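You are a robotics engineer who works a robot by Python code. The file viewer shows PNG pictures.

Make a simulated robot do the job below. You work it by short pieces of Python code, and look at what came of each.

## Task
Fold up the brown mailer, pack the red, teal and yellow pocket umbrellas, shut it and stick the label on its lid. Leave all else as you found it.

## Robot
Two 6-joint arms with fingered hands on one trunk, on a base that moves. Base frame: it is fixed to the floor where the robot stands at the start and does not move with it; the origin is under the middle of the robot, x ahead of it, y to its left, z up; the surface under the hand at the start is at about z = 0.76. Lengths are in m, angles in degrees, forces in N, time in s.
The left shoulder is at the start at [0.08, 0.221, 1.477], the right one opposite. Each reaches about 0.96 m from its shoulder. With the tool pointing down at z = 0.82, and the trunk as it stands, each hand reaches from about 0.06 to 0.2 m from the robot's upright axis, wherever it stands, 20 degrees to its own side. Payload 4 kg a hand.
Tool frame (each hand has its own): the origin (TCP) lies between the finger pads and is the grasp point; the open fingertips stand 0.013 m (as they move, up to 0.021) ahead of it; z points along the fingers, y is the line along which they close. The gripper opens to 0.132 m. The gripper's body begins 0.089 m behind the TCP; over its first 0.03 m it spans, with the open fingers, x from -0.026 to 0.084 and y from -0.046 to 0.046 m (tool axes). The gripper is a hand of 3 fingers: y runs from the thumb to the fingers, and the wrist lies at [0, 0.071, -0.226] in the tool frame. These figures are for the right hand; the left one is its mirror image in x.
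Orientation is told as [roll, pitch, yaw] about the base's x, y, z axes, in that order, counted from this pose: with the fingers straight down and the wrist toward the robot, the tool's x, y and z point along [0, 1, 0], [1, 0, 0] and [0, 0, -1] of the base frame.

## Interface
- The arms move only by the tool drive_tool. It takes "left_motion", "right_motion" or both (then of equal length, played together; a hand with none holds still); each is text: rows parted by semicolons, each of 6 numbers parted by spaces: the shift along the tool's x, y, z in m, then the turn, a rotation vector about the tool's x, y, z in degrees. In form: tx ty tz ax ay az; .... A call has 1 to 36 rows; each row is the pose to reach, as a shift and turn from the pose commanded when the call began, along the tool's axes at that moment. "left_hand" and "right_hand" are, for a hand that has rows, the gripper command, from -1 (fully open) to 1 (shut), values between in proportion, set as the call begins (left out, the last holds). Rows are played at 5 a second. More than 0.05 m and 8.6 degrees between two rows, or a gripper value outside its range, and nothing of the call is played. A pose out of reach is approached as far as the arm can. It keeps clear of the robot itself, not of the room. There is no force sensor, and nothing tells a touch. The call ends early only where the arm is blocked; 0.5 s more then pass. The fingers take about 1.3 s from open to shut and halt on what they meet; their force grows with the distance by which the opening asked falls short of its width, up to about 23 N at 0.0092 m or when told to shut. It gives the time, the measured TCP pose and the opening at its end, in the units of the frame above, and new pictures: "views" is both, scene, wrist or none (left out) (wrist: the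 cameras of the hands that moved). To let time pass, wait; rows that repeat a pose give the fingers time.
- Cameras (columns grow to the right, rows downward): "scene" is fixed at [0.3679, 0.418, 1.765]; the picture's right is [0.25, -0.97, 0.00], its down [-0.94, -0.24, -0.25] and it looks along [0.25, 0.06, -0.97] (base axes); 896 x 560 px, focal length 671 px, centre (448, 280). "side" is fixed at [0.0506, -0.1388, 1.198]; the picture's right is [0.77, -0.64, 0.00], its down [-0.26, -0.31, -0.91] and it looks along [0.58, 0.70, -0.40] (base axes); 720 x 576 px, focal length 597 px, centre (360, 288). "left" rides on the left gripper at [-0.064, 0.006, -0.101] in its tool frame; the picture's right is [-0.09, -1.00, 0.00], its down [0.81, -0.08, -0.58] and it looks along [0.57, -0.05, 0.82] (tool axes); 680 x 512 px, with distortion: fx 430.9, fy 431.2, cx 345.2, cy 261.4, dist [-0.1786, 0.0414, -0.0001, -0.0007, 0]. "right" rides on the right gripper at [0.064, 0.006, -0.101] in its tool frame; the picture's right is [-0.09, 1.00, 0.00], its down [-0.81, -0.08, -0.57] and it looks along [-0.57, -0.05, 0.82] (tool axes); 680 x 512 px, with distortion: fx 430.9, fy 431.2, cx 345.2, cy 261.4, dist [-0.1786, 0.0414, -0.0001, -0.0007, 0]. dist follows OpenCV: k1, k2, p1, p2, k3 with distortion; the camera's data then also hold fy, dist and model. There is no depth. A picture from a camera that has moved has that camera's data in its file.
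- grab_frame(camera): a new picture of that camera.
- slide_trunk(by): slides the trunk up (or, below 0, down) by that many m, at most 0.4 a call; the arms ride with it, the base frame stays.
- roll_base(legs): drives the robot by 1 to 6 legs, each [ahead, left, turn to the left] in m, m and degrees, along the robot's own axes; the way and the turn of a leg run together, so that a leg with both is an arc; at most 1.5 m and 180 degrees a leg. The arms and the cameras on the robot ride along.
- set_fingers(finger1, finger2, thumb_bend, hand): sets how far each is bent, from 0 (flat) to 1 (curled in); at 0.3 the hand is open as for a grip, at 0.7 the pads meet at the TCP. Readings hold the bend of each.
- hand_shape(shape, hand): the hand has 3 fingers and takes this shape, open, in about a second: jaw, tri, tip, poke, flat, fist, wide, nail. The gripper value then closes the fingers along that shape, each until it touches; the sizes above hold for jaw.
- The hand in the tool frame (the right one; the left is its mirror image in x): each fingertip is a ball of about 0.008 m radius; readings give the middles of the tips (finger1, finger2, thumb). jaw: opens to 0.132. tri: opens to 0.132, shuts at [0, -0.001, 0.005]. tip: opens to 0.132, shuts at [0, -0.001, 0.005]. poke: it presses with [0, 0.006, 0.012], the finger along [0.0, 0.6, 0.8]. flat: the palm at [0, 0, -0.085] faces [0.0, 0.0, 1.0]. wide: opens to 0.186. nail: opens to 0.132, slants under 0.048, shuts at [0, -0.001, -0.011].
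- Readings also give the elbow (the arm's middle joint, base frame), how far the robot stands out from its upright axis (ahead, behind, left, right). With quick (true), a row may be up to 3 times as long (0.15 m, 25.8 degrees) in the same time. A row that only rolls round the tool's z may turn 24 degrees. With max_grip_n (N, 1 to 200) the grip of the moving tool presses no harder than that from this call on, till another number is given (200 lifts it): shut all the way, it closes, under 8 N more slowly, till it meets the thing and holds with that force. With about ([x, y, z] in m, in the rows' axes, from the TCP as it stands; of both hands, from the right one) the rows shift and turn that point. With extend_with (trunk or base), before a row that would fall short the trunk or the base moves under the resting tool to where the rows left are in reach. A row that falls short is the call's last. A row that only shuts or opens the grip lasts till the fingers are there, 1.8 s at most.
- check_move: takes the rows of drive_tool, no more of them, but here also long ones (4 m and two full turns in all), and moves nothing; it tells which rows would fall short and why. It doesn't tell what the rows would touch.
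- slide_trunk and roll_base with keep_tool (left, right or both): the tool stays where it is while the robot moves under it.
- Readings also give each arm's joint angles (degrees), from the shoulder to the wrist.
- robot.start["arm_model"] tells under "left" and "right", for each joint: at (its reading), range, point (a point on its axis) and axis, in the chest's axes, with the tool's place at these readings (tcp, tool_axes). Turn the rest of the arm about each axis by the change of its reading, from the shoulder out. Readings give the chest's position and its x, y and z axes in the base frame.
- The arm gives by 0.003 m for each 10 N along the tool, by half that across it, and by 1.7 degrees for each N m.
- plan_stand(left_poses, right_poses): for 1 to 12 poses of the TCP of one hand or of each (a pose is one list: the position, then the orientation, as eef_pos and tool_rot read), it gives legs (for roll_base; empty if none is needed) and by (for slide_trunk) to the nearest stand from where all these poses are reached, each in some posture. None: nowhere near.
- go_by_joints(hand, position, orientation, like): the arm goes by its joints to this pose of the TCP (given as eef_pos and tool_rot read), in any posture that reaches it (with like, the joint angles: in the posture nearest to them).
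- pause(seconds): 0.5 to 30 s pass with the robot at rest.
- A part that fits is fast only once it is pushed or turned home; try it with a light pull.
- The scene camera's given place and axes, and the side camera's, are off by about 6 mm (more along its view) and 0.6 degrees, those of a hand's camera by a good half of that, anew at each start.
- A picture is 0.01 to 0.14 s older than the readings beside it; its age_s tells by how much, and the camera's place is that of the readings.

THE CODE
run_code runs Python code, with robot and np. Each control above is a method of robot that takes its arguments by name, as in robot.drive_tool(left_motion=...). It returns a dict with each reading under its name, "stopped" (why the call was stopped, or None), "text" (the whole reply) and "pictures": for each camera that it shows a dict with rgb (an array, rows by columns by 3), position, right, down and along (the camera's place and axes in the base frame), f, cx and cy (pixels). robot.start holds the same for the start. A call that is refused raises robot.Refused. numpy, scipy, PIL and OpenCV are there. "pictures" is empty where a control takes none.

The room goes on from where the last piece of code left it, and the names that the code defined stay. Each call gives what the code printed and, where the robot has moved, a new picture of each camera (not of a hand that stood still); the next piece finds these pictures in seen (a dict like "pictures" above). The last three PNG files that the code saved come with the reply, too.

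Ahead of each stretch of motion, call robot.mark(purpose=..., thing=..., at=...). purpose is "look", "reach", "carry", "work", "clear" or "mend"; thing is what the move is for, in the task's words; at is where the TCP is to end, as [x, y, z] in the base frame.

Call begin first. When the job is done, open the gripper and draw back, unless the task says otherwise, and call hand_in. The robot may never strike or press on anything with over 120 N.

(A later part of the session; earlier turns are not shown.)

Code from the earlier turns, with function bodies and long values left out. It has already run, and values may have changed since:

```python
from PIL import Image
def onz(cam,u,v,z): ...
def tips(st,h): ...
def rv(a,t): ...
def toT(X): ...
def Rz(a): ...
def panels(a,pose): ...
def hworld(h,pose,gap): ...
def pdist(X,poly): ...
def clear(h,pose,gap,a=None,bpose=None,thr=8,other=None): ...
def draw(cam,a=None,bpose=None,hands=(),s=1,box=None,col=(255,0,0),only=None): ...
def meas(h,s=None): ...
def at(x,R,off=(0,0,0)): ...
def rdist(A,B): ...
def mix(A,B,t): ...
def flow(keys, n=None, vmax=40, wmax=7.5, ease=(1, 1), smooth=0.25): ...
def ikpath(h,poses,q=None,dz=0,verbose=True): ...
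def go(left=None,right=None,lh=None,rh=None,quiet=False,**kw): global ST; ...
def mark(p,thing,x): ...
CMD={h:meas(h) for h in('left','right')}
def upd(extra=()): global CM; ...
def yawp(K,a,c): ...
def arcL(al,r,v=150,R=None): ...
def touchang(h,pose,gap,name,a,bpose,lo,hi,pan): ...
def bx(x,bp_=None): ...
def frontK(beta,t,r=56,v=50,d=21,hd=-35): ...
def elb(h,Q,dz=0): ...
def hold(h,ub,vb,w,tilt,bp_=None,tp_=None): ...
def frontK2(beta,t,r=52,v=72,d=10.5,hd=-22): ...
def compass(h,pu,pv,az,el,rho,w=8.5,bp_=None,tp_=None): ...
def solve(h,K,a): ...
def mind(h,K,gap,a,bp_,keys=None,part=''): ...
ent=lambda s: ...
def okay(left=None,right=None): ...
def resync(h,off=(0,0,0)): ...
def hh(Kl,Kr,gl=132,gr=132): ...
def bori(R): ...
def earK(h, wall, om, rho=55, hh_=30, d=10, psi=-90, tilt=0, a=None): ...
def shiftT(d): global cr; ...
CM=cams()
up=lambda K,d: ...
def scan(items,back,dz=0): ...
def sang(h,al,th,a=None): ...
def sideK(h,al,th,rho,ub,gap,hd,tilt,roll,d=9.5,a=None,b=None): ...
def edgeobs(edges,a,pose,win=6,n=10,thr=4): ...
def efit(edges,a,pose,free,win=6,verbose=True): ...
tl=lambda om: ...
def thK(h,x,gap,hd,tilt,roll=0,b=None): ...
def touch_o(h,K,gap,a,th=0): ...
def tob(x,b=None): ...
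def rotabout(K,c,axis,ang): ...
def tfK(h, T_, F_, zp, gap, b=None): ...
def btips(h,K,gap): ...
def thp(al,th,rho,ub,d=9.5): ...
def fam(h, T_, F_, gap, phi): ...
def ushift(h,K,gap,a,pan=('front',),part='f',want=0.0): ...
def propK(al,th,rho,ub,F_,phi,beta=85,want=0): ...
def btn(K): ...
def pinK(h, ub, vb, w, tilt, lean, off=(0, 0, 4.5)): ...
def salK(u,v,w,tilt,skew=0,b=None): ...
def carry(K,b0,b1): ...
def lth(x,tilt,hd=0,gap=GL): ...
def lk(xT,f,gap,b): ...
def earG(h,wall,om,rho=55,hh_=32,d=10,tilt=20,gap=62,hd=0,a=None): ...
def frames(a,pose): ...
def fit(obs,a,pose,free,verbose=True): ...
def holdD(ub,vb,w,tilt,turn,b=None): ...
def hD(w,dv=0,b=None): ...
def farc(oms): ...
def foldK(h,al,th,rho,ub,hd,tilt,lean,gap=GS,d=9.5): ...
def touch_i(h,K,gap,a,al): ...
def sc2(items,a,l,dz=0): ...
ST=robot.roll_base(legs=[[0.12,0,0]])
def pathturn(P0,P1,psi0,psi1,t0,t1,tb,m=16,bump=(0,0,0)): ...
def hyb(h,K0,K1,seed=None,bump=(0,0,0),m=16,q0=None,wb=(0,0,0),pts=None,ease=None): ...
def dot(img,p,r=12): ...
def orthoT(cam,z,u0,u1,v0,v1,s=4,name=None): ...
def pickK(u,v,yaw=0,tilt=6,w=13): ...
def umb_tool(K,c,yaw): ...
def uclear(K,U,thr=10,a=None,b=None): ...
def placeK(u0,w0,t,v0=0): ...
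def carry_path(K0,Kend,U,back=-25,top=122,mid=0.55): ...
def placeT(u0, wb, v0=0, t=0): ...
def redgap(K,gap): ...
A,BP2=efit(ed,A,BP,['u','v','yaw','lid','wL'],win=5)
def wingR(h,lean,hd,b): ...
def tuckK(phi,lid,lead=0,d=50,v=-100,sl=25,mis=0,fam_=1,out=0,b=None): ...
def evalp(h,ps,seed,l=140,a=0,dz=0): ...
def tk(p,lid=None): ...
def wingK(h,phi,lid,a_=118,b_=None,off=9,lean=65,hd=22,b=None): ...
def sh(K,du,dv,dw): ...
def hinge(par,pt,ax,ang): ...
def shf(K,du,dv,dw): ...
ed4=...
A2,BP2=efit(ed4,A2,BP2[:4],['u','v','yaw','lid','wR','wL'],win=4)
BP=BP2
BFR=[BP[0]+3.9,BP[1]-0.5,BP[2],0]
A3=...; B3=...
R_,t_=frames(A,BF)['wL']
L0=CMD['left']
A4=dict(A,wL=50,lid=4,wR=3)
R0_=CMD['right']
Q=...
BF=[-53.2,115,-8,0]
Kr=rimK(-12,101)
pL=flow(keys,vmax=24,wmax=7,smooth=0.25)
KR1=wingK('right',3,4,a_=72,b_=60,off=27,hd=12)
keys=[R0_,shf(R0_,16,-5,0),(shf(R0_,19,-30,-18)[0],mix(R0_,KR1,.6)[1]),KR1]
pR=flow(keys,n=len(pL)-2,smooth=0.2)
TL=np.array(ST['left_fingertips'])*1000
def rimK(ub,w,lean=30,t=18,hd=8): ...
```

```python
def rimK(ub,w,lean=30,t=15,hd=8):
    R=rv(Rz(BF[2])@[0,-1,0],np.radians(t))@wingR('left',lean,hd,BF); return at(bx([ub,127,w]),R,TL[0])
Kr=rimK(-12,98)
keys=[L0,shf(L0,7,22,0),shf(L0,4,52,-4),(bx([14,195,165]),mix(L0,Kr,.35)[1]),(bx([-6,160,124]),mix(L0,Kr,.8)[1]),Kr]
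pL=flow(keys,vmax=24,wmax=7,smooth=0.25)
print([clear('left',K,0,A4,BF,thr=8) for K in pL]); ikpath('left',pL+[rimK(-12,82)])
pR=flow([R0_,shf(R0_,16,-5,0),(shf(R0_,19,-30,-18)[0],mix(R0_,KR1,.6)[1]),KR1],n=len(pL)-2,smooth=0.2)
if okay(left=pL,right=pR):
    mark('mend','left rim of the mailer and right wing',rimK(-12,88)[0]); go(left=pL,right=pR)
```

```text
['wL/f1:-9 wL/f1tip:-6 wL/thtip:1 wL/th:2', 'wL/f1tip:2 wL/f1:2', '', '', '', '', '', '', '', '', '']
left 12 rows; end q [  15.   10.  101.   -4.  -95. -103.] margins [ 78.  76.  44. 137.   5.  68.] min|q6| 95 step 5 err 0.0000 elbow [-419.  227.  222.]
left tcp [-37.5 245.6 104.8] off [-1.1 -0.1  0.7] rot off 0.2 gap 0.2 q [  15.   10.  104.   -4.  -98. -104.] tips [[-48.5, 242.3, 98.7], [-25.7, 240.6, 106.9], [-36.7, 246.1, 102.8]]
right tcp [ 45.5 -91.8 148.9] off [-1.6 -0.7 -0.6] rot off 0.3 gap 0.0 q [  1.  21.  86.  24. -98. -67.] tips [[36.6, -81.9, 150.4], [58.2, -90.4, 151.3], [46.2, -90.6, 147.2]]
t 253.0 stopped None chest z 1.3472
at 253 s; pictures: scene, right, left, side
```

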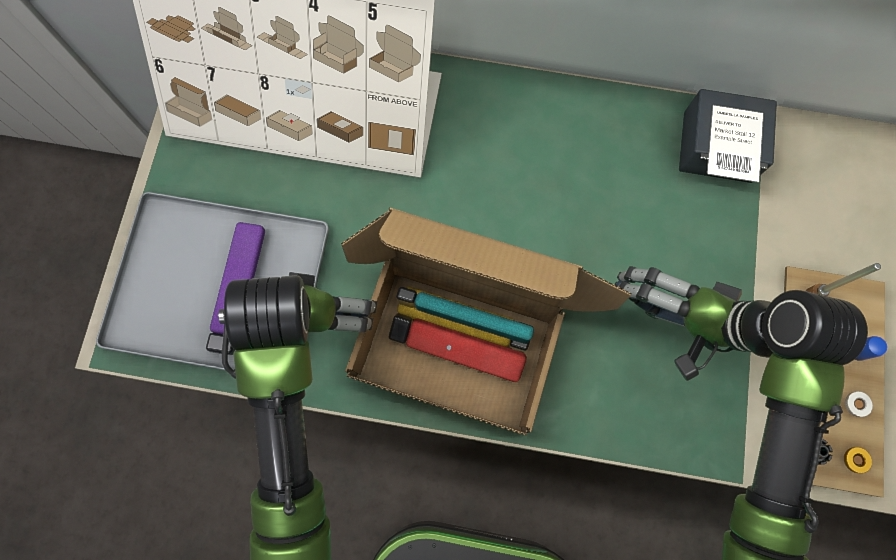

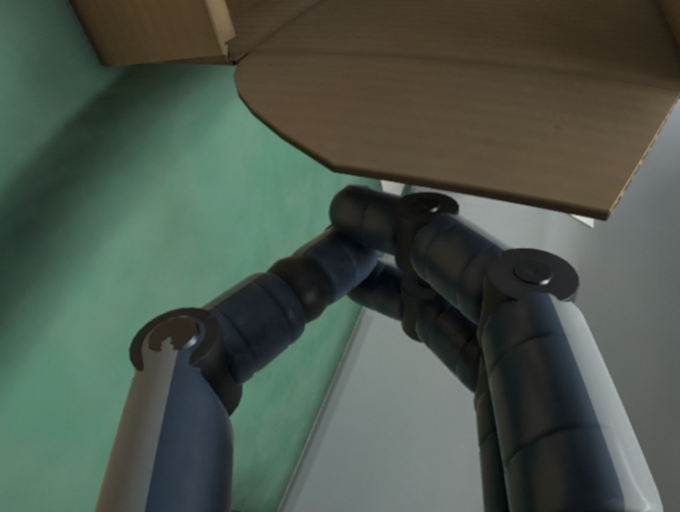

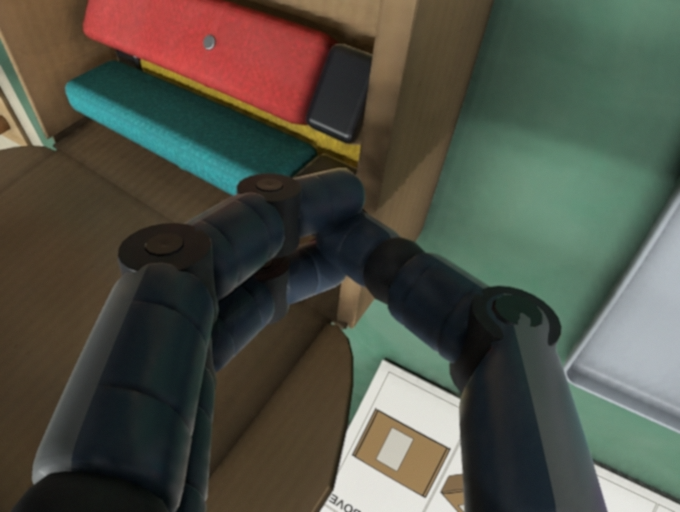

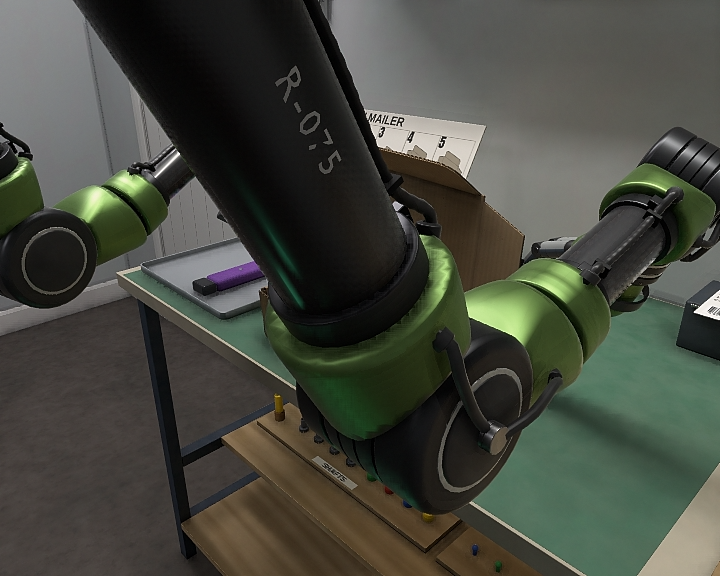

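```python
upd()
A2,BP2=efit(ed4,dict(A,lid=3,wR=2,wL=50),BP,['u','v','yaw','lid','wR','wL'],win=5)
print('rim',[tob(onz(CM['left'],*p,79.5)).round(1) for p in((380,5),(415,5),(363,150),(392,150))], tob(toT(tips(ST,'left'))[0]))
edW=[('right','wR',(240,-189.7),(295,-189.7)),('right','wR',(205,-173),(236,-189.7)),('right','wR',(179,-151),(205,-173)),('right','wR',(298.5,-189.7),(316,-135)),('right','lid',(175,-119.5),(320,-119.5)),('right','oR',(80,-140),(80,-200))]
A3,B3=efit(edW[:5],A2,BFR,['u','v','wR'],win=12)
Image.fromarray(draw(CM['right'],A3,B3,s=1.6,only=('back','lid','tuck','wR','oR','rR'))).save('a.png')
R_,t_=frames(A3,B3)['wR']; print([((x-t_)@R_-[163.5,-119.5,0]).round(0) for x in toT(tips(ST,'right'))],BFR,ST['right_fingertips'])
```

```text
{'u': -56.2, 'v': 114.5, 'yaw': -8.3, 'lid': 1.1, 'wR': 2.0, 'wL': 51.4} n 86 rms 0.69
rim [array([-61.2, 123.1,  79.5]), array([-63.7, 132. ,  79.5]), array([-17.5, 124. ,  79.5]), array([-22. , 133.3,  79.5])] [-13.06878648 126.69658927  98.69302923]
{'u': -51.8, 'v': 117.9, 'wR': -0.5} n 34 rms 0.88
[array([ 74., -66., -18.]), array([ 76., -72., -40.]), array([ 71., -74., -29.])] [-52.431481851511705, 113.25522600742724, -7.9944771243630415, 0] [[0.0118, 0.0039, 0.0051], [-0.0114, 0.0046, 0.0041], [-0.0002, -0.001, 0.0019]]
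at 253 s; pictures: a.png
```

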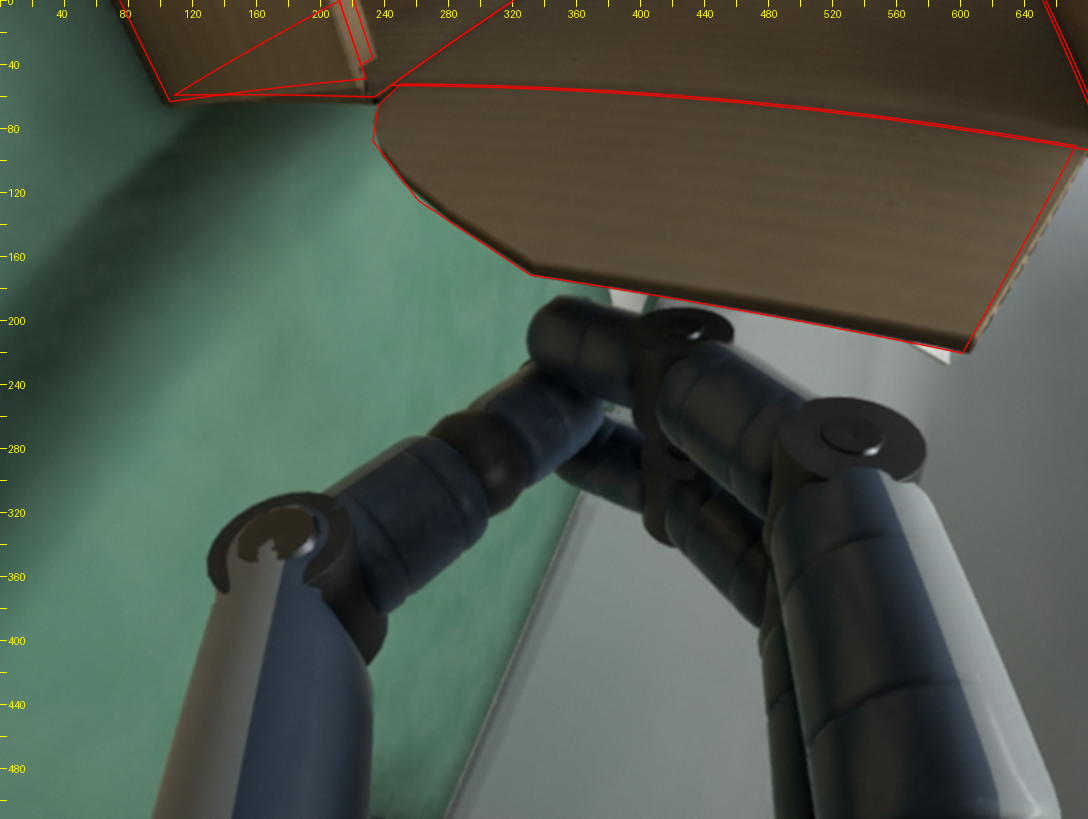

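```python
BFR=[-51.8,116.5,-8.2,0]; A.update(lid=1.1,wR=1,wL=51)
L0=CMD['left']; pL=[shf(L0,0,0.7,-6),shf(L0,0,1.2,-12),shf(L0,0,1.2,-17)]
offR=(meas('right')[0]-CMD['right'][0])*0.6
def wr(p,lid=3,a_=72,off=9,b0=59): K=wingK('right',p,lid,a_=a_,b_=b0-8*np.radians(p),off=off,hd=12); return (K[0]-offR,K[1])
pR=[mix(CMD['right'],wr(0,1,off=15),.5),wr(0,1,off=15),wr(0,1,off=12),wr(4,2),wr(12),wr(22,4),wr(33,4),wr(44,4),wr(54,4),wr(60,4)]
if okay(left=pL,right=pR):
    mark('work','right wing of the lid',wr(96,2,116)[0]); go(left=pL,right=pR)
```

```text
left tcp [-38.1 247.   90.2] off [-1.9  0.   3.1] rot off 0.2 gap 0.2 q [  15.   10.  102.   -4.  -96. -104.] tips [[-48.9, 241.3, 85.3], [-26.6, 241.2, 92.7], [-37.5, 245.7, 89.0]]
right tcp [-12.3 -51.2 153.6] off [-1.8 -0.3  2.6] rot off 0.3 gap 0.0 q [  -4.   13.   98.   23. -100.  -61.] tips [[-21.5, -43.1, 153.5], [0.6, -50.5, 154.9], [-11.6, -50.0, 151.9]]
t 257.6 stopped None chest z 1.3467
at 258 s; pictures: scene, right, left, side
```

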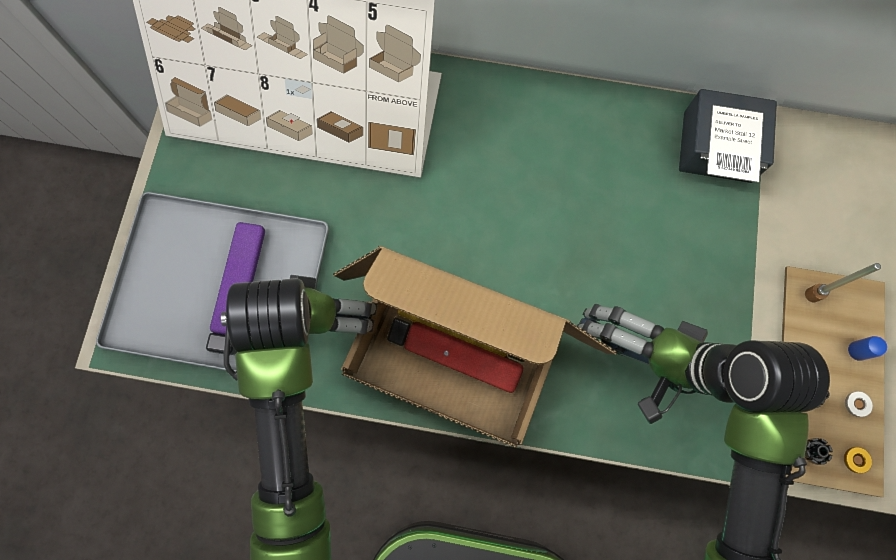

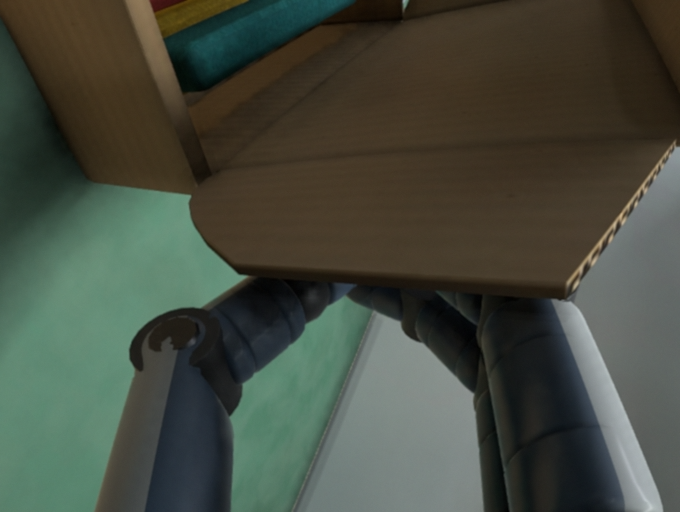

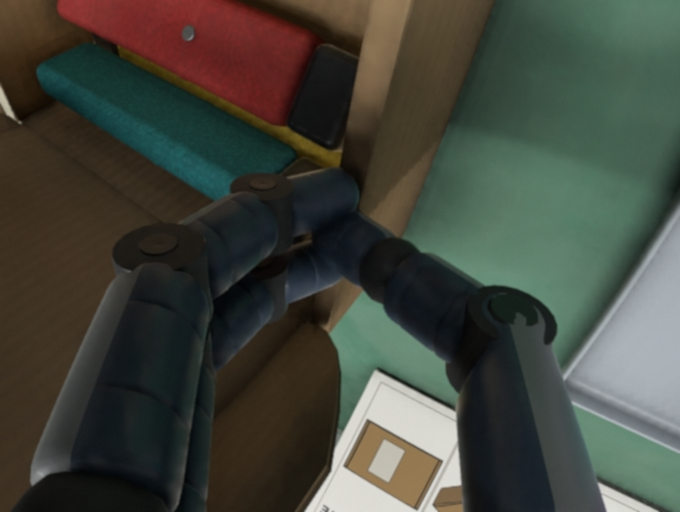

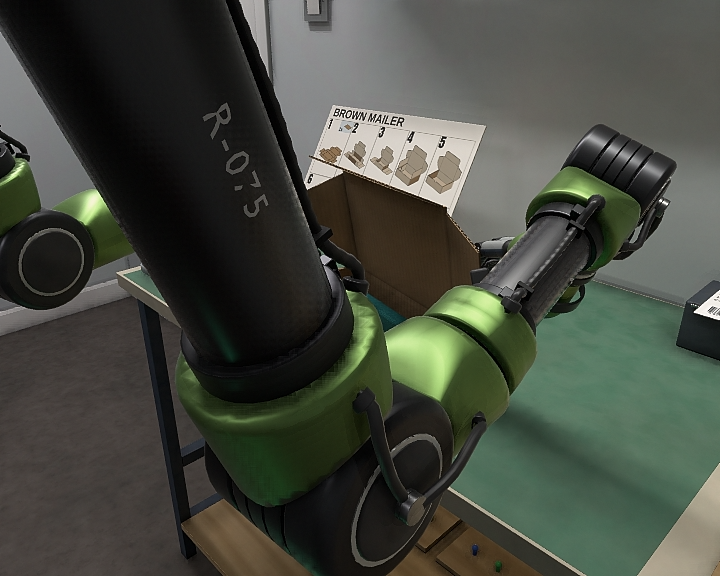

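```python
upd()
obs=[('scene','front',(-162.7,128),(343,371)),('scene','front',(-162.7,-128),(517,445)),('scene','lid',(329,120.5),(382,247)),('scene','lid',(329,-120.5),(567,319)),('scene','wR',(298.5,-189.7),(616,353)),('scene','wL',(298.5,189.7),(334,276))]
A2,BP2=fit(obs,dict(A,lid=18,wR=15),[-65,120,-12,0],['u','v','yaw','lid','wR','wL'])
A2,BP2=efit(ed4[:7],A2,BP2[:4],['u','v','yaw','lid','wR','tuck'],win=4)
Image.fromarray(draw(CM['scene'],A2,BP2,s=3,box=(310,210,680,480),only=('base','front','back','lid','tuck','wR','wL'))).save('b.png')
BFR2=[BP2[0]+4.3,BP2[1]+1.5,BP2[2],0]
A3,B3=efit(edW[:5],A2,BFR2,['u','v','wR','lid'],win=14)
Image.fromarray(draw(CM['right'],A3,B3,s=1.6,only=('back','lid','tuck','wR','oR','rR'))).save('a.png')
print(bx([-85,-130,0],BP2),bx([-85,130,0],BP2))
R_,t_=frames(A3,B3)['wR']; print([((x-t_)@R_-[163.5,-119.5,0]).round(0) for x in toT(tips(ST,'right'))])
n,c,r=hworld('right',meas('right'),0); d=pdist(c,panels(A3,B3)['wR'])-r
for i in np.argsort(d)[:5]: print(n[i],round(d[i],1),((c[i]-t_)@R_-[163.5,-119.5,0]).round(0))
```

```text
{'u': -61.9, 'v': 116.0, 'yaw': -12.3, 'lid': 18.6, 'wR': 12.2, 'wL': 50.2} res [0.9 0.8 3.4 3.  0.3 1.1]
{'u': -65.7, 'v': 116.4, 'yaw': -12.7, 'lid': 17.5, 'wR': 9.6, 'tuck': 51.6} n 70 rms 0.98
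{'u': -63.6, 'v': 120.2, 'wR': 11.9, 'lid': 14.1} n 31 rms 1.29
[-177.14432104    8.27063087    0.        ] [-120.0126238  261.9159919    0.       ]
[array([ 77., -30.,  -4.]), array([ 74., -28., -27.]), array([ 73., -33., -15.])]
f1tip -4.8 [ 82. -27.  -4.]
f1 -4.2 [ 87. -29.  -5.]
f1 -3.7 [ 92. -31.  -6.]
f1 -3.1 [ 97. -33.  -7.]
f1 -2.5 [101. -35.  -7.]
at 258 s; pictures: b.png, a.png
```

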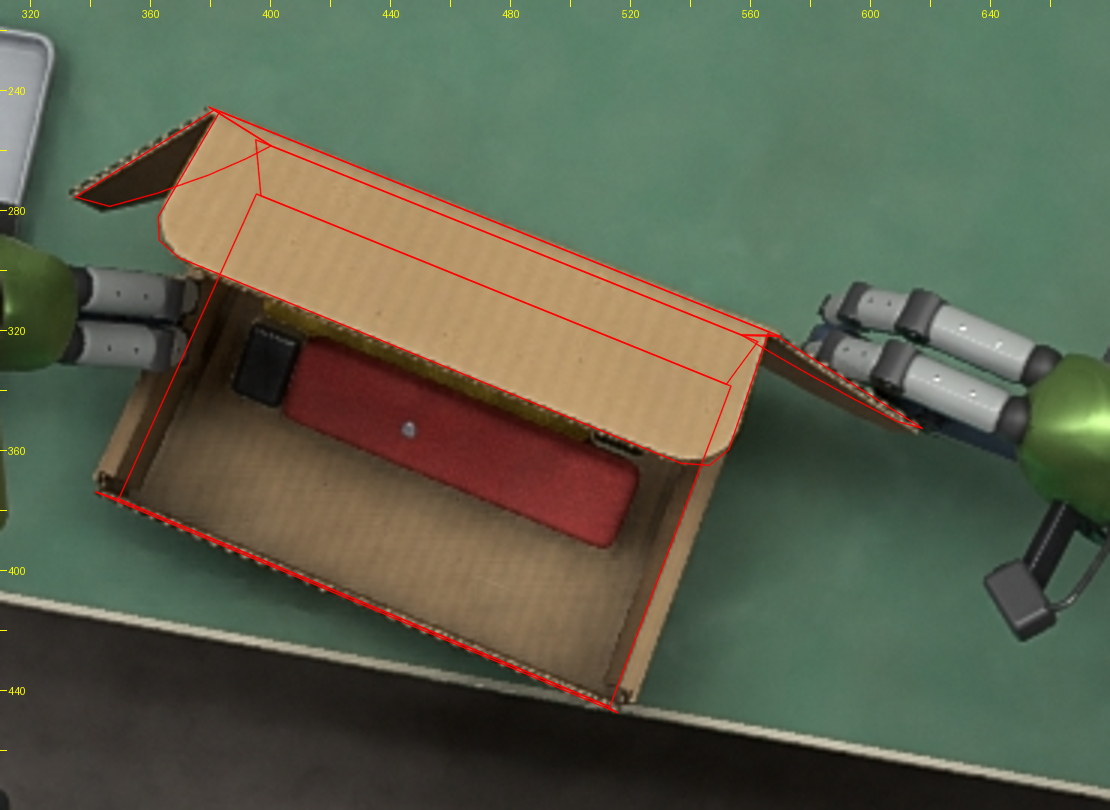

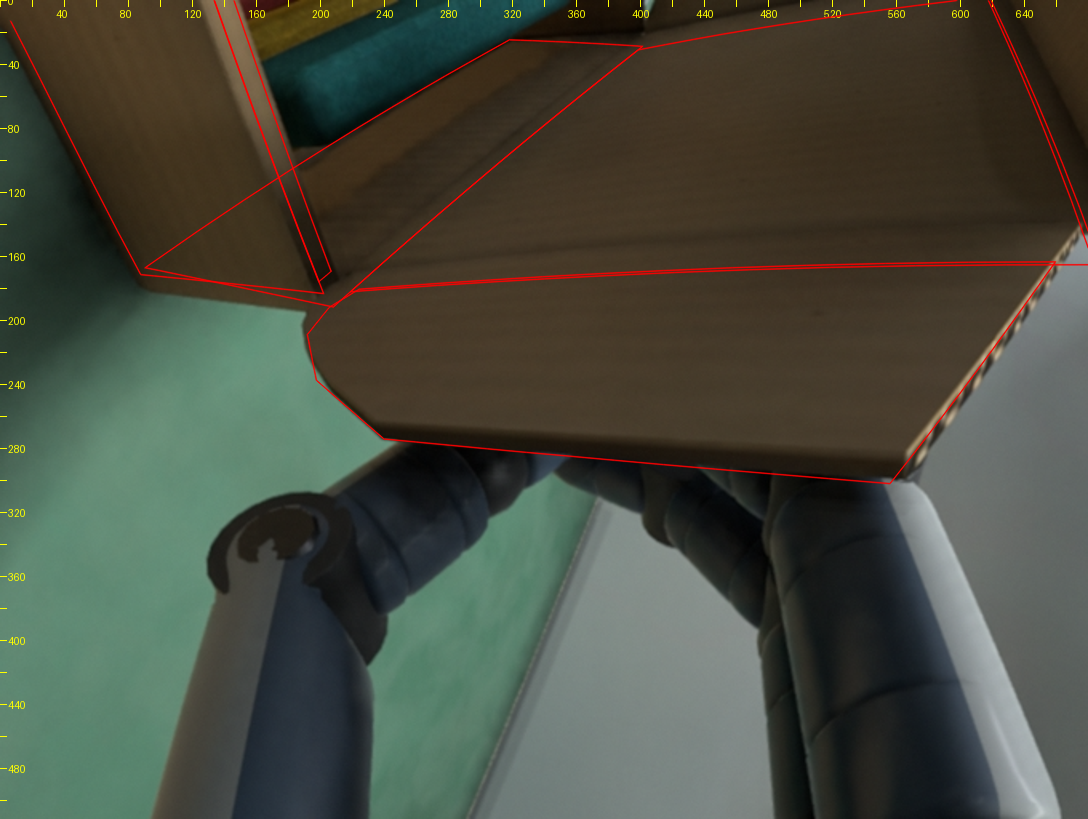

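```python
BP=BP2; BFR=[BP[0]+4.0,BP[1]+2,BP[2],0]; BF=[BP[0]+3,BP[1]+0.5,BP[2],0]; A.update(lid=17.3,wR=11,tuck=53,wL=50)
R_,t_=frames(A,BFR)['wR']; print([((x-t_)@R_-[163.5,-119.5,0]).round(0) for x in toT(tips(ST,'right'))], tob(toT(tips(ST,'left'))[0]))
offR=(meas('right')[0]-CMD['right'][0])*[0.8,1,0.5]
def wr(p,lid,a_=72,b_=None,hd=8):
    K=wingK('right',p,lid,a_=a_,b_=(62-8*np.radians(p)) if b_ is None else b_,off=8.5,hd=hd); return (K[0]-offR,K[1])
R0_=CMD['right']
pR=[R0_,mix(R0_,wr(12,16.5,74,42),.5),wr(13,16,73,46),wr(16,15.5,72,57),wr(22,15),wr(31,15),wr(41,14.5),wr(50,13.5),wr(56,12.5)]
print([tob(K[0],BFR).round(0).tolist() for K in pR]); print([round(rdist(a[1],b[1]),1) for a,b in zip(pR,pR[1:])])
rest=[wr(66,10,80),wr(78,7,95),wr(88,5,108),wr(96,4,116)]+[wr(96,t,116) for t in(20,40,55)]
Q=ikpath('right',pR+rest); print(np.abs(elb('right',Q)[0][:,1]+16).round(0))
L0=CMD['left']; pL=[shf(L0,0,0,-3),shf(L0,0,0,-5)]
if okay(left=pL,right=pR):
    mark('mend','right wing of the lid',rest[3][0]); go(left=pL,right=pR)
```

```text
[array([ 77., -29.,  -5.]), array([ 74., -27., -28.]), array([ 73., -31., -16.])] [-13.91004224 124.41333713  85.27036762]
[[87.0, -154.0, 151.0], [88.0, -161.0, 150.0], [88.0, -173.0, 148.0], [83.0, -183.0, 146.0], [77.0, -184.0, 145.0], [69.0, -180.0, 144.0], [62.0, -174.0, 143.0], [57.0, -168.0, 142.0], [55.0, -163.0, 143.0]]
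[np.float64(0.2), np.float64(0.2), np.float64(0.0), np.float64(0.0), np.float64(0.0), np.float64(0.0), np.float64(0.0), np.float64(0.0)]
right 16 rows; end q [-12.  -2. 109.  21. -93. -54.] margins [ 95.  64.  36. 140.  10. 109.] min|q6| 93 step 5 err 0.0001 elbow [-499. -234.  209.]
[217. 219. 221. 224. 224. 222. 221. 219. 218. 216. 214. 211. 209. 211.
 215. 218.]
left tcp [-37.5 247.1  90.9] off [-1.2  0.2  8.8] rot off 0.3 gap 0.2 q [  15.   10.  102.   -4.  -95. -104.] tips [[-49.0, 240.7, 86.2], [-26.0, 241.3, 93.4], [-37.3, 246.0, 89.7]]
right tcp [-45.9 -55.6 146.2] off [-1.6 -2.8  3.4] rot off 0.3 gap 0.0 q [  -4.    7.  104.   23. -100.  -60.] tips [[-56.7, -47.7, 145.3], [-33.0, -55.0, 147.5], [-45.2, -54.4, 144.5]]
t 261.9 stopped None chest z 1.3463
at 262 s; pictures: scene, right, side
```

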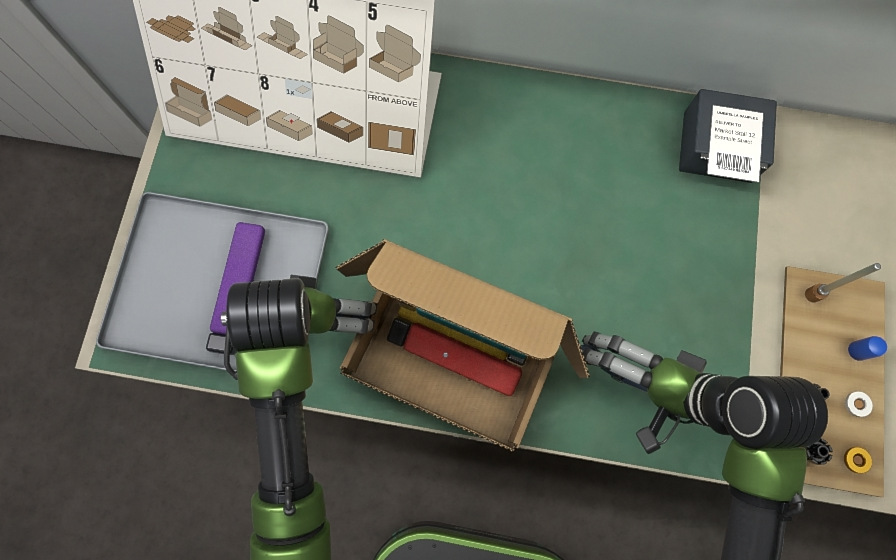

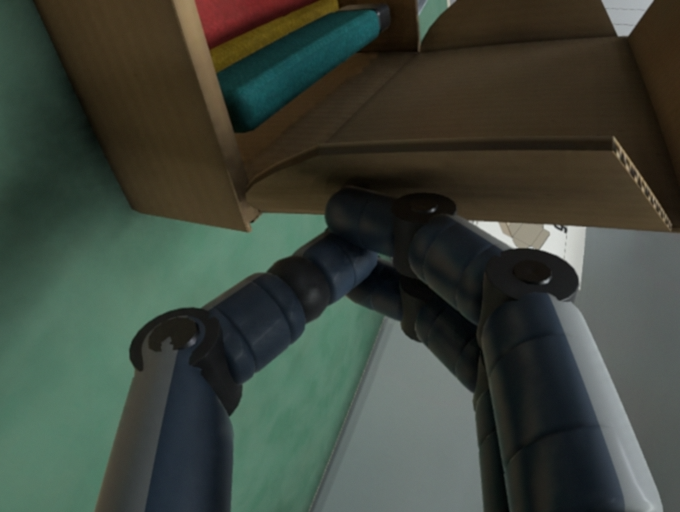

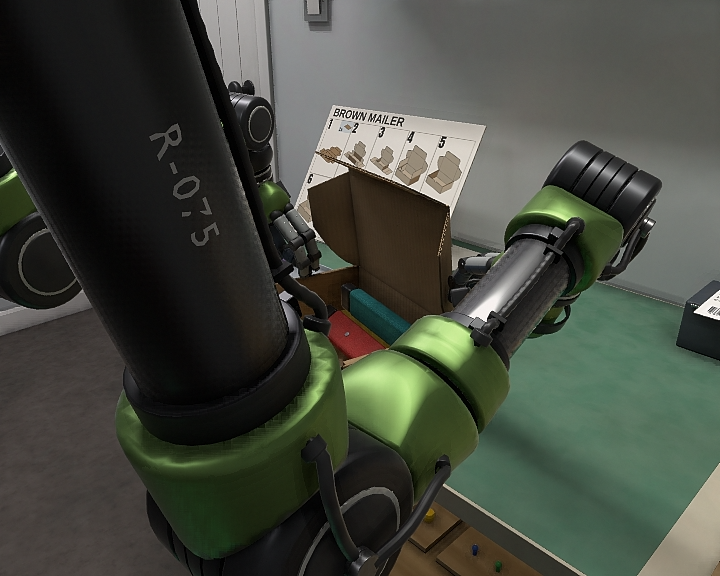

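```python
upd()
obs=[('scene','front',(-162.7,128),(342,371)),('scene','front',(-162.7,-128),(513,450)),('scene','lid',(329,120.5),(386,240)),('scene','lid',(329,-120.5),(571,318)),('scene','wR',(298.5,-189.7),(588,377)),('scene','wL',(298.5,189.7),(337,268))]
A2,BP2=fit(obs,dict(A,lid=14,wR=45),BP,['u','v','yaw','lid','wR','wL'])
A2,BP2=efit(ed4[:7],A2,BP2[:4],['u','v','yaw','lid','wR'],win=4)
BFR2=[BP2[0]+4.0,BP2[1]+2,BP2[2],0]
Image.fromarray(draw(CM['right'],A2,BFR2,s=1.6,only=('back','lid','tuck','wR','oR','rR'))).save('a.png')
R_,t_=frames(A2,BFR2)['wR']; print([((x-t_)@R_-[163.5,-119.5,0]).round(0) for x in toT(tips(ST,'right'))], tob(toT(tips(ST,'left'))[0],BFR2))
```

```text
{'u': -66.3, 'v': 116.2, 'yaw': -14.1, 'lid': 15.0, 'wR': 48.6, 'wL': 49.0} res [0.9 0.7 2.2 2.2 0.5 0.7]
{'u': -68.4, 'v': 117.2, 'yaw': -14.3, 'lid': 14.2, 'wR': 49.8} n 70 rms 0.72
[array([ 73., -50., -10.]), array([ 71., -32., -27.]), array([ 70., -43., -21.])] [-14.92557946 121.57701231  86.2140665 ]
at 262 s; pictures: a.png
```

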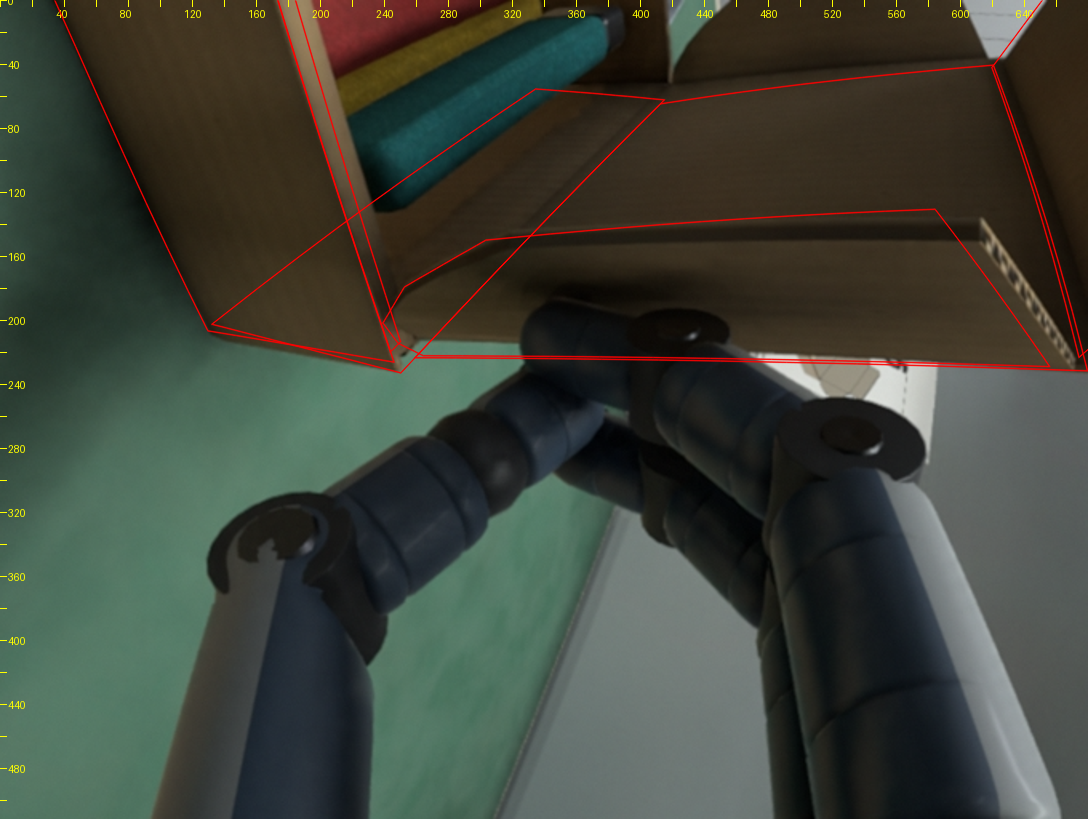

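```python
BP=BP2; BFR=BFR2; BF=[BP[0]+3,BP[1]+0.5,BP[2],0]; A.update(lid=14.2,wR=50,wL=50)
offR=(meas('right')[0]-CMD['right'][0])*[0.7,0.7,0.5]
def wr(p,lid,a_=72,b_=50,hd=2):
    K=wingK('right',p,lid,a_=a_,b_=b_,off=8.5,hd=hd); return (K[0]-offR,K[1])
pR=[wr(54,12.5,75,hd=6),wr(62,9.5,81,hd=6),wr(71,7,90,49,hd=6),wr(80,5.5,100,48,hd=6),wr(88,4.5,109,47,hd=6),wr(94,4,114,46,hd=6),wr(96,4,116,46,hd=6)]
print([tob(K[0],BFR).round(0).tolist() for K in [CMD['right']]+pR])
Q=ikpath('right',pR); print(np.abs(elb('right',Q)[0][:,1]+16).round(0))
if okay(right=pR):
    mark('work','right wing of the lid',pR[-1][0]); go(right=pR)
```

```text
[[62.0, -162.0, 143.0], [58.0, -160.0, 146.0], [57.0, -155.0, 154.0], [57.0, -148.0, 165.0], [57.0, -141.0, 176.0], [58.0, -134.0, 186.0], [59.0, -129.0, 191.0], [59.0, -128.0, 193.0]]
right 7 rows; end q [  -9.   12.  106.   23. -105.  -54.] margins [ 98.  74.  41. 141.  10. 112.] min|q6| 100 step 1 err 0.0001 elbow [-416. -225.  225.]
[219. 217. 215. 213. 211. 210. 209.]
left tcp [-37.1 248.2  90. ] off [-0.9  1.3  7.9] rot off 0.3 gap 0.2 q [  15.   10.  102.   -4.  -95. -104.] tips [[-48.6, 242.4, 86.0], [-25.6, 242.4, 92.5], [-36.9, 247.0, 88.8]]
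right tcp [-42.1 -21.1 194.2] off [-3.1 -2.3  1.2] rot off 0.4 gap 0.0 q [  -8.   11.  108.   23. -106.  -54.] tips [[-52.9, -13.3, 193.3], [-29.3, -21.5, 195.5], [-41.4, -20.0, 192.5]]
t 263.7 stopped None chest z 1.3462
at 264 s; pictures: scene, right, side
```

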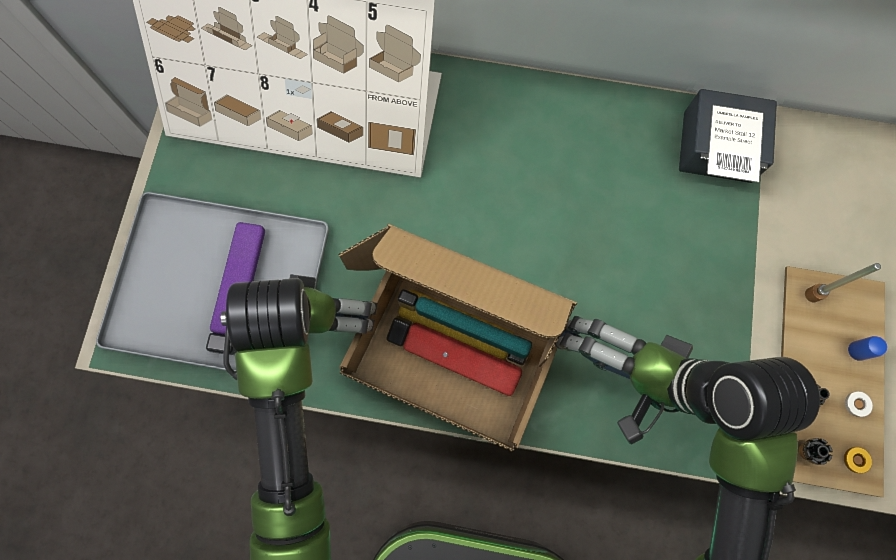

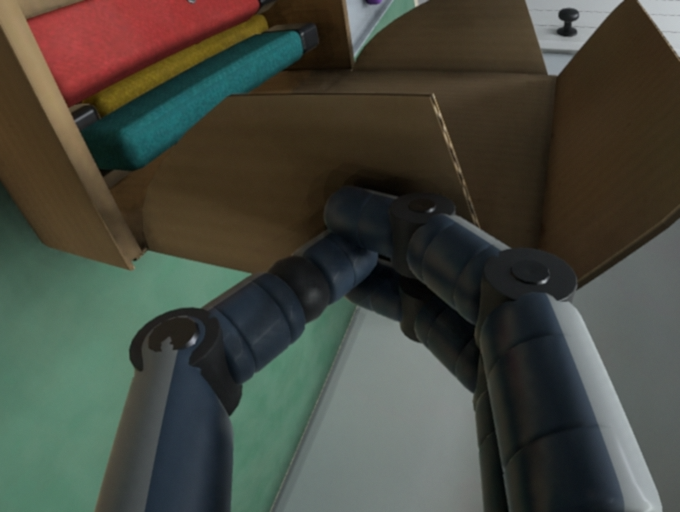

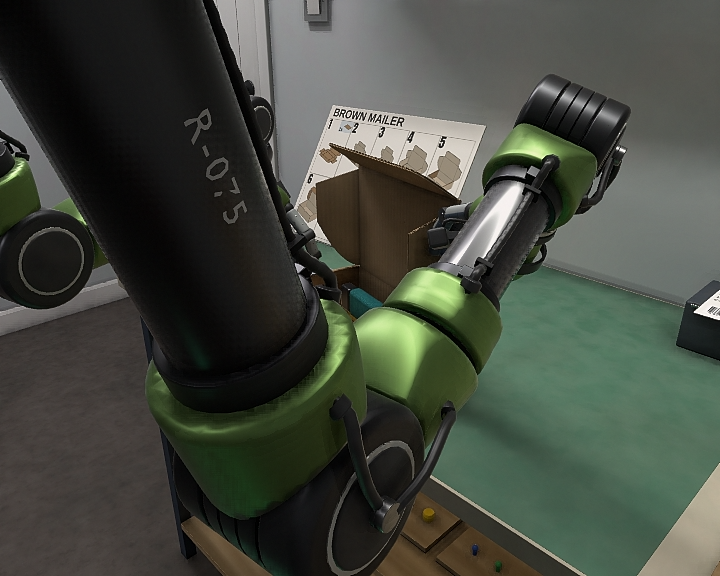

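```python
upd()
obs=[('scene','front',(-162.7,128),(342,371)),('scene','front',(-162.7,-128),(513,450)),('scene','lid',(329,120.5),(390,225)),('scene','lid',(329,-120.5),(577,303)),('scene','wL',(298.5,189.7),(340,254)),('right','wR',(298.5,-189.7),(434,95)),('right','wR',(236,-189.7),(230,96))]
A2,BP2=fit(obs,dict(A,lid=6,wR=92),BP,['u','v','yaw','lid','wR','wL'])
A2,BP2=efit(ed4[:6],A2,BP2[:4],['u','v','yaw','lid'],win=4)
BP=BP2; BFR=[BP[0]+4.0,BP[1]+1.5,BP[2],0]; BF=[BP[0]+3,BP[1]+0.5,BP[2],0]; A.update(lid=A2['lid'],wR=93,wL=50)
R_,t_=frames(A,BFR)['wR']; print([((x-t_)@R_-[163.5,-119.5,0]).round(0) for x in toT(tips(ST,'right'))])
EX=Rz(BF[2])@np.array([1.,0,0]); EV=Rz(BF[2])@np.array([0,1.,0])
def wl(p,lid,a_=116,b_=None,off=8.5,hd=44): return wingK('left',p,lid,a_=a_,b_=(61-8*np.radians(p)) if b_ is None else b_,off=off,hd=hd)
L0=CMD['left']; KL1=wl(50,A['lid'],off=22)
keys=[L0,shf(L0,0,1,16),(bx([-8,165,135]),mix(L0,KL1,.4)[1]),(bx([22,200,180]),mix(L0,KL1,.85)[1]),(bx([52,198,194]),KL1[1]),KL1]
pL=flow(keys,vmax=26,wmax=7,smooth=0.25)
for K in pL: print(tob(K[0]).round(0),clear('left',K,0,A,BF,thr=12))
sw=[wl(p,A['lid']) for p in(52,62,73,84,92,96)]
low=[wl(96,t,116-14*(t-5)/50) for t in(15,25,35,45,55)]
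Q=ikpath('left',pL+sw+low); print(Q[:,4].round(0)); print([clear('left',K,0,dict(A,wL=96,lid=t),BF,thr=6) for K,t in zip(low,(15,25,35,45,55))])
```

```text
{'u': -71.8, 'v': 118.7, 'yaw': -13.7, 'lid': 4.6, 'wR': 103.0, 'wL': 49.5} res [6.  3.2 4.  4.1 1.4 8.5 5. ]
{'u': -67.8, 'v': 119.7, 'yaw': -14.2, 'lid': 7.4} n 60 rms 0.77
[array([117., -43., -10.]), array([118., -18., -11.]), array([116., -30., -13.])]
[ -4. 131.  92.] eFL/thtip:11 oL/thtip:-2 oL/th:2 oL/f1tip:6 oL/f2tip:7 oL/f1:10 rL/thtip:-2 rL/th:2 rL/f1tip:2 rL/f2tip:7 rL/f1:7 rL/f2:11 iL/thtip:2 iL/f1tip:2 iL/f2tip:7 iL/th:7 iL/f1:7 iL/f2:11
[ -5. 139. 107.] 
[ -6. 152. 121.] 
[ -6. 164. 134.] 
[  1. 176. 149.] 
[ 11. 187. 163.] 
[ 22. 197. 178.] 
[ 43. 198. 189.] wL/f1tip:11 wL/f1:12
[ 58. 190. 193.] 
[ 64. 183. 193.] wL/f1:12 wL/f1tip:12
left 21 rows; end q [  29.    9.   94.   26. -102.  -82.] margins [ 77.  75.  46. 137.   5.  68.] min|q6| 95 step 5 err 0.0001 elbow [-433.  247.  222.]
[ -95.  -98. -101. -104. -106. -108. -109. -109. -108. -108. -109. -109.
 -109. -110. -110. -110. -109. -108. -106. -104. -102.]
['wL/f1tip:-3 wL/f1:-2', 'wL/f1tip:-3 wL/f1:-2', 'wL/f1tip:-3 wL/f1:-2', 'wL/f1tip:-3 wL/f1:-2', 'wL/f1tip:-4 wL/f1:-3']
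at 264 s; pictures: none, as the robot has not moved
```

```python
KL1=wl(50,A['lid'],off=28)
keys=[L0,shf(L0,0,1,17),(bx([-10,170,135]),mix(L0,KL1,.4)[1]),(bx([20,208,180]),mix(L0,KL1,.85)[1]),(bx([52,206,194]),KL1[1]),KL1]
pL=flow(keys,vmax=26,wmax=7,smooth=0.25)
if okay(left=pL):
    mark('reach','left wing of the lid',wl(50,A['lid'])[0]); go(left=pL)
```

```text
left tcp [ 46.4 282.2 194.3] off [-0.9 -3.   1.4] rot off 0.2 gap 0.2 q [  27.   26.   86.   26. -108.  -77.] tips [[39.1, 271.5, 194.3], [59.6, 283.7, 196.0], [47.2, 280.8, 192.4]]
right tcp [-40.3 -19.7 195.3] off [-1.3 -0.8  2.3] rot off 0.4 gap 0.0 q [  -8.   11.  108.   23. -106.  -54.] tips [[-51.1, -11.8, 194.4], [-27.0, -19.3, 197.1], [-39.6, -18.5, 193.6]]
t 268.3 stopped None chest z 1.3464
at 268 s; pictures: scene, left, side
```

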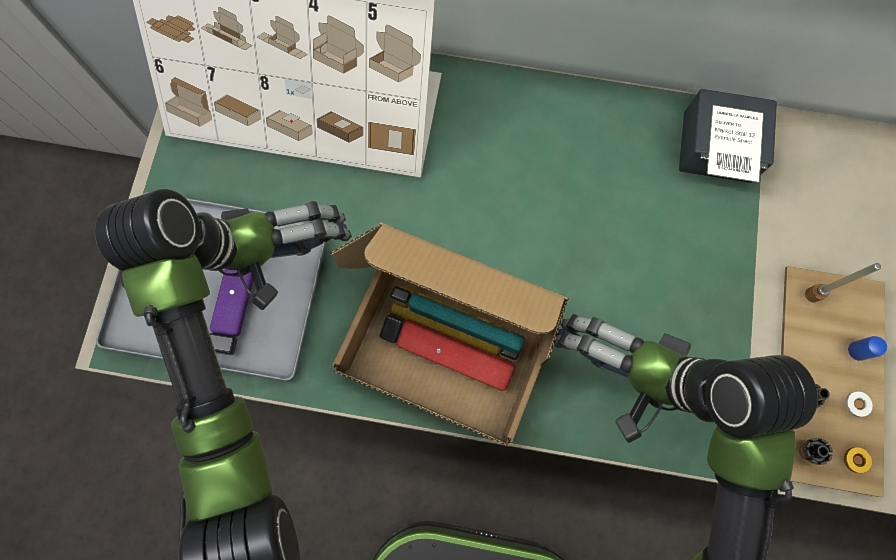

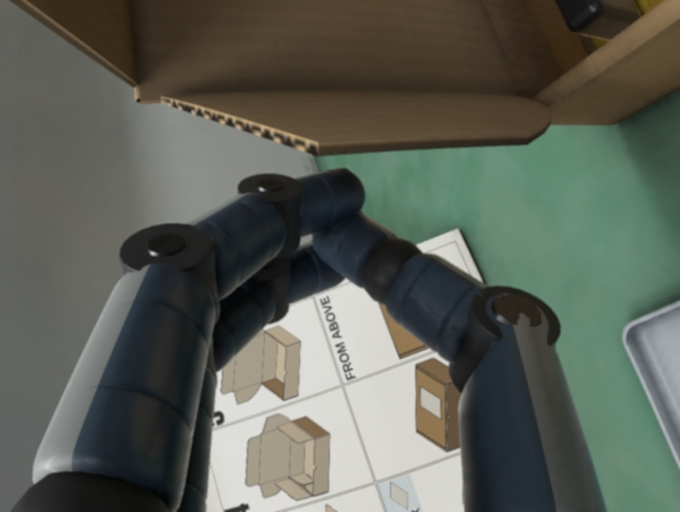

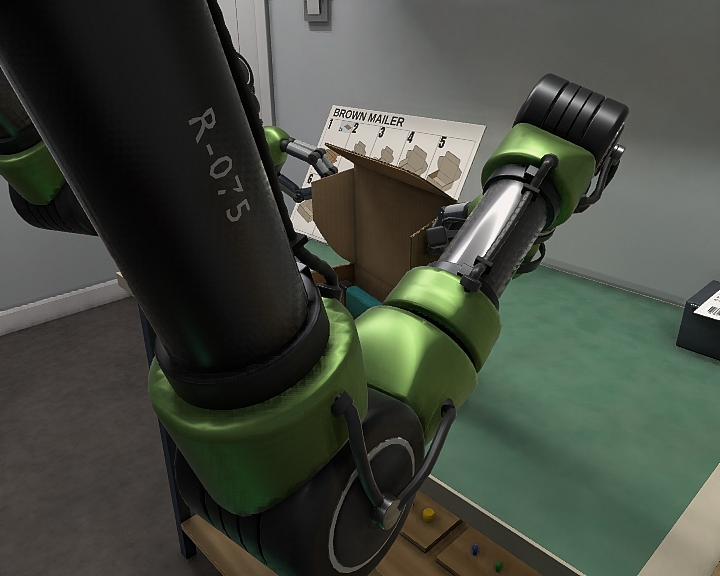

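```python
upd()
obs=[('scene','front',(-162.7,128),(335,367)),('scene','front',(-162.7,-128),(507,444)),('scene','lid',(329,120.5),(381,224)),('scene','lid',(329,-120.5),(568,298)),('scene','wL',(298.5,189.7),(332,254))]
A2,BP2=fit(obs,dict(A,wR=80),BP,['u','v','yaw','lid','wL'])
A2,BP2=efit(ed4[:6],A2,BP2[:4],['u','v','yaw','lid'],win=4)
BP=BP2; BFR=[BP[0]+4.0,BP[1]+1.5,BP[2],0]; BF=[BP[0]+3,BP[1]+0.5,BP[2],0]; A.update(lid=A2['lid'],wR=80,wL=50)
edL2=[('left','wL',(240,189.7),(295,189.7)),('left','wL',(298.5,189.7),(322,119.5)),('left','oL',(10,210),(70,210)),('left','lid',(328,0),(328,110)),('left','tuck',(335,116),(385,115))]
A3,B3=efit(edL2,A,BF,['u','v','wL'],win=10); print(BF)
Image.fromarray(draw(CM['left'],A3,B3,s=1.6,only=('back','lid','tuck','wL','rL','oL'))).save('a.png')
R_,t_=frames(A,BFR)['wR']; print([((x-t_)@R_-[163.5,-119.5,0]).round(0) for x in toT(tips(ST,'right'))])
R_,t_=frames(A3,B3)['wL']; print([((x-t_)@R_-[163.5,119.5,0]).round(0) for x in toT(tips(ST,'left'))])
```

```text
{'u': -61.0, 'v': 127.1, 'yaw': -13.2, 'lid': 9.6, 'wL': 49.1} res [1.1 1.  1.9 1.6 0.3]
{'u': -64.2, 'v': 128.0, 'yaw': -13.1, 'lid': 8.1} n 59 rms 0.73
{'u': -68.6, 'v': 132.0, 'wL': 48.0} n 33 rms 1.04
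[-61.16885539203325, 128.457610158577, -13.098770988557128, 0]
[array([119., -47.,  -8.]), array([120., -22., -14.]), array([117., -35., -14.])]
[array([117.,  36., -22.]), array([118.,  35., -46.]), array([115.,  39., -34.])]
at 268 s; pictures: a.png
```

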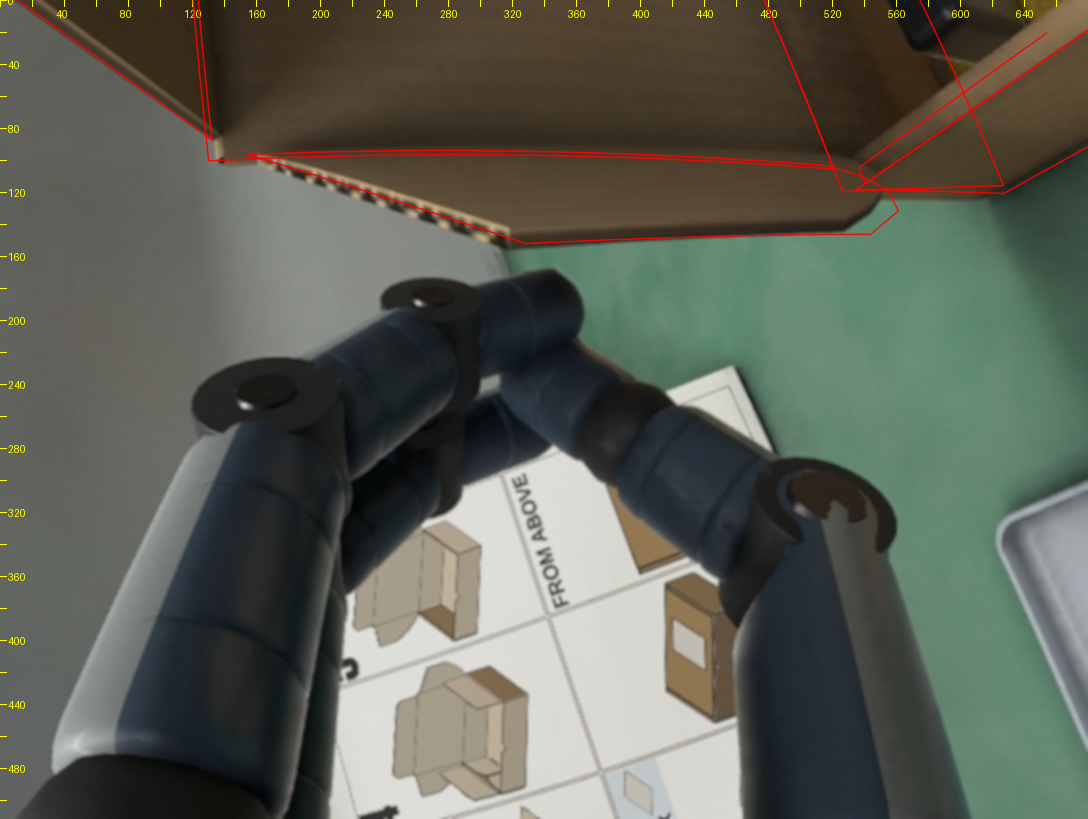

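```python
BF=[-63.5,130,-13.1,0]; EX=Rz(BF[2])@np.array([1.,0,0]); EV=Rz(BF[2])@np.array([0,1.,0])
offL=(meas('left')[0]-CMD['left'][0])*0.7
def wl(p,lid,a_=116,b_=None,off=8.5,hd=43):
    K=wingK('left',p,lid,a_=a_,b_=(61-8*np.radians(p)) if b_ is None else b_,off=off,hd=hd); return (K[0]-offL,K[1])
pL=[mix(CMD['left'],wl(49,8,off=12),.5),wl(49,8,off=12)]+[wl(p,8) for p in(55,65,76,86,93,96)]
R0_=CMD['right']; pR=[shf(R0_,0,d,0) for d in(0,0,0,1,3.5,7.5,11,12.5)]
print(tob(wingK('right',96,8,118,46,8.5,hd=6)[0],BFR),tob(meas('right')[0]+12.5*EV,BFR))
ikpath('left',pL); Q=ikpath('right',pR); print(np.abs(elb('right',Q)[0][:,1]+16).min())
if okay(left=pL,right=pR):
    mark('work','wings of the lid',pL[-1][0]); go(left=pL,right=pR)
```

```text
[  49.96533244 -129.72440802  193.36160131] [  53.18729603 -128.24245265  195.33036128]
left 8 rows; end q [  26.   19.   96.   27. -110.  -75.] margins [ 79.  85.  51. 137.   5.  94.] min|q6| 108 step 2 err 0.0001 elbow [-375.  269.  242.]
right 8 rows; end q [ -10.   12.  106.   22. -104.  -53.] margins [ 97.  77.  40. 141.  10. 118.] min|q6| 104 step 0 err 0.0000 elbow [-412. -220.  225.]
204.2311623308095
left tcp [  7.7 252.8 191. ] off [-1.2 -1.   0.8] rot off 0.6 gap 0.2 q [  26.   18.   97.   26. -111.  -74.] tips [[-0.4, 243.0, 191.4], [20.8, 254.3, 192.7], [8.4, 251.3, 189.1]]
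right tcp [-40.2  -7.  192.6] off [-4.1 -0.3 -0.4] rot off 0.4 gap 0.0 q [ -10.   11.  108.   22. -105.  -52.] tips [[-51.1, 0.9, 191.7], [-27.8, -8.1, 193.5], [-39.6, -5.9, 190.9]]
t 272.4 stopped None chest z 1.3464
at 272 s; pictures: scene, right, left, side
```

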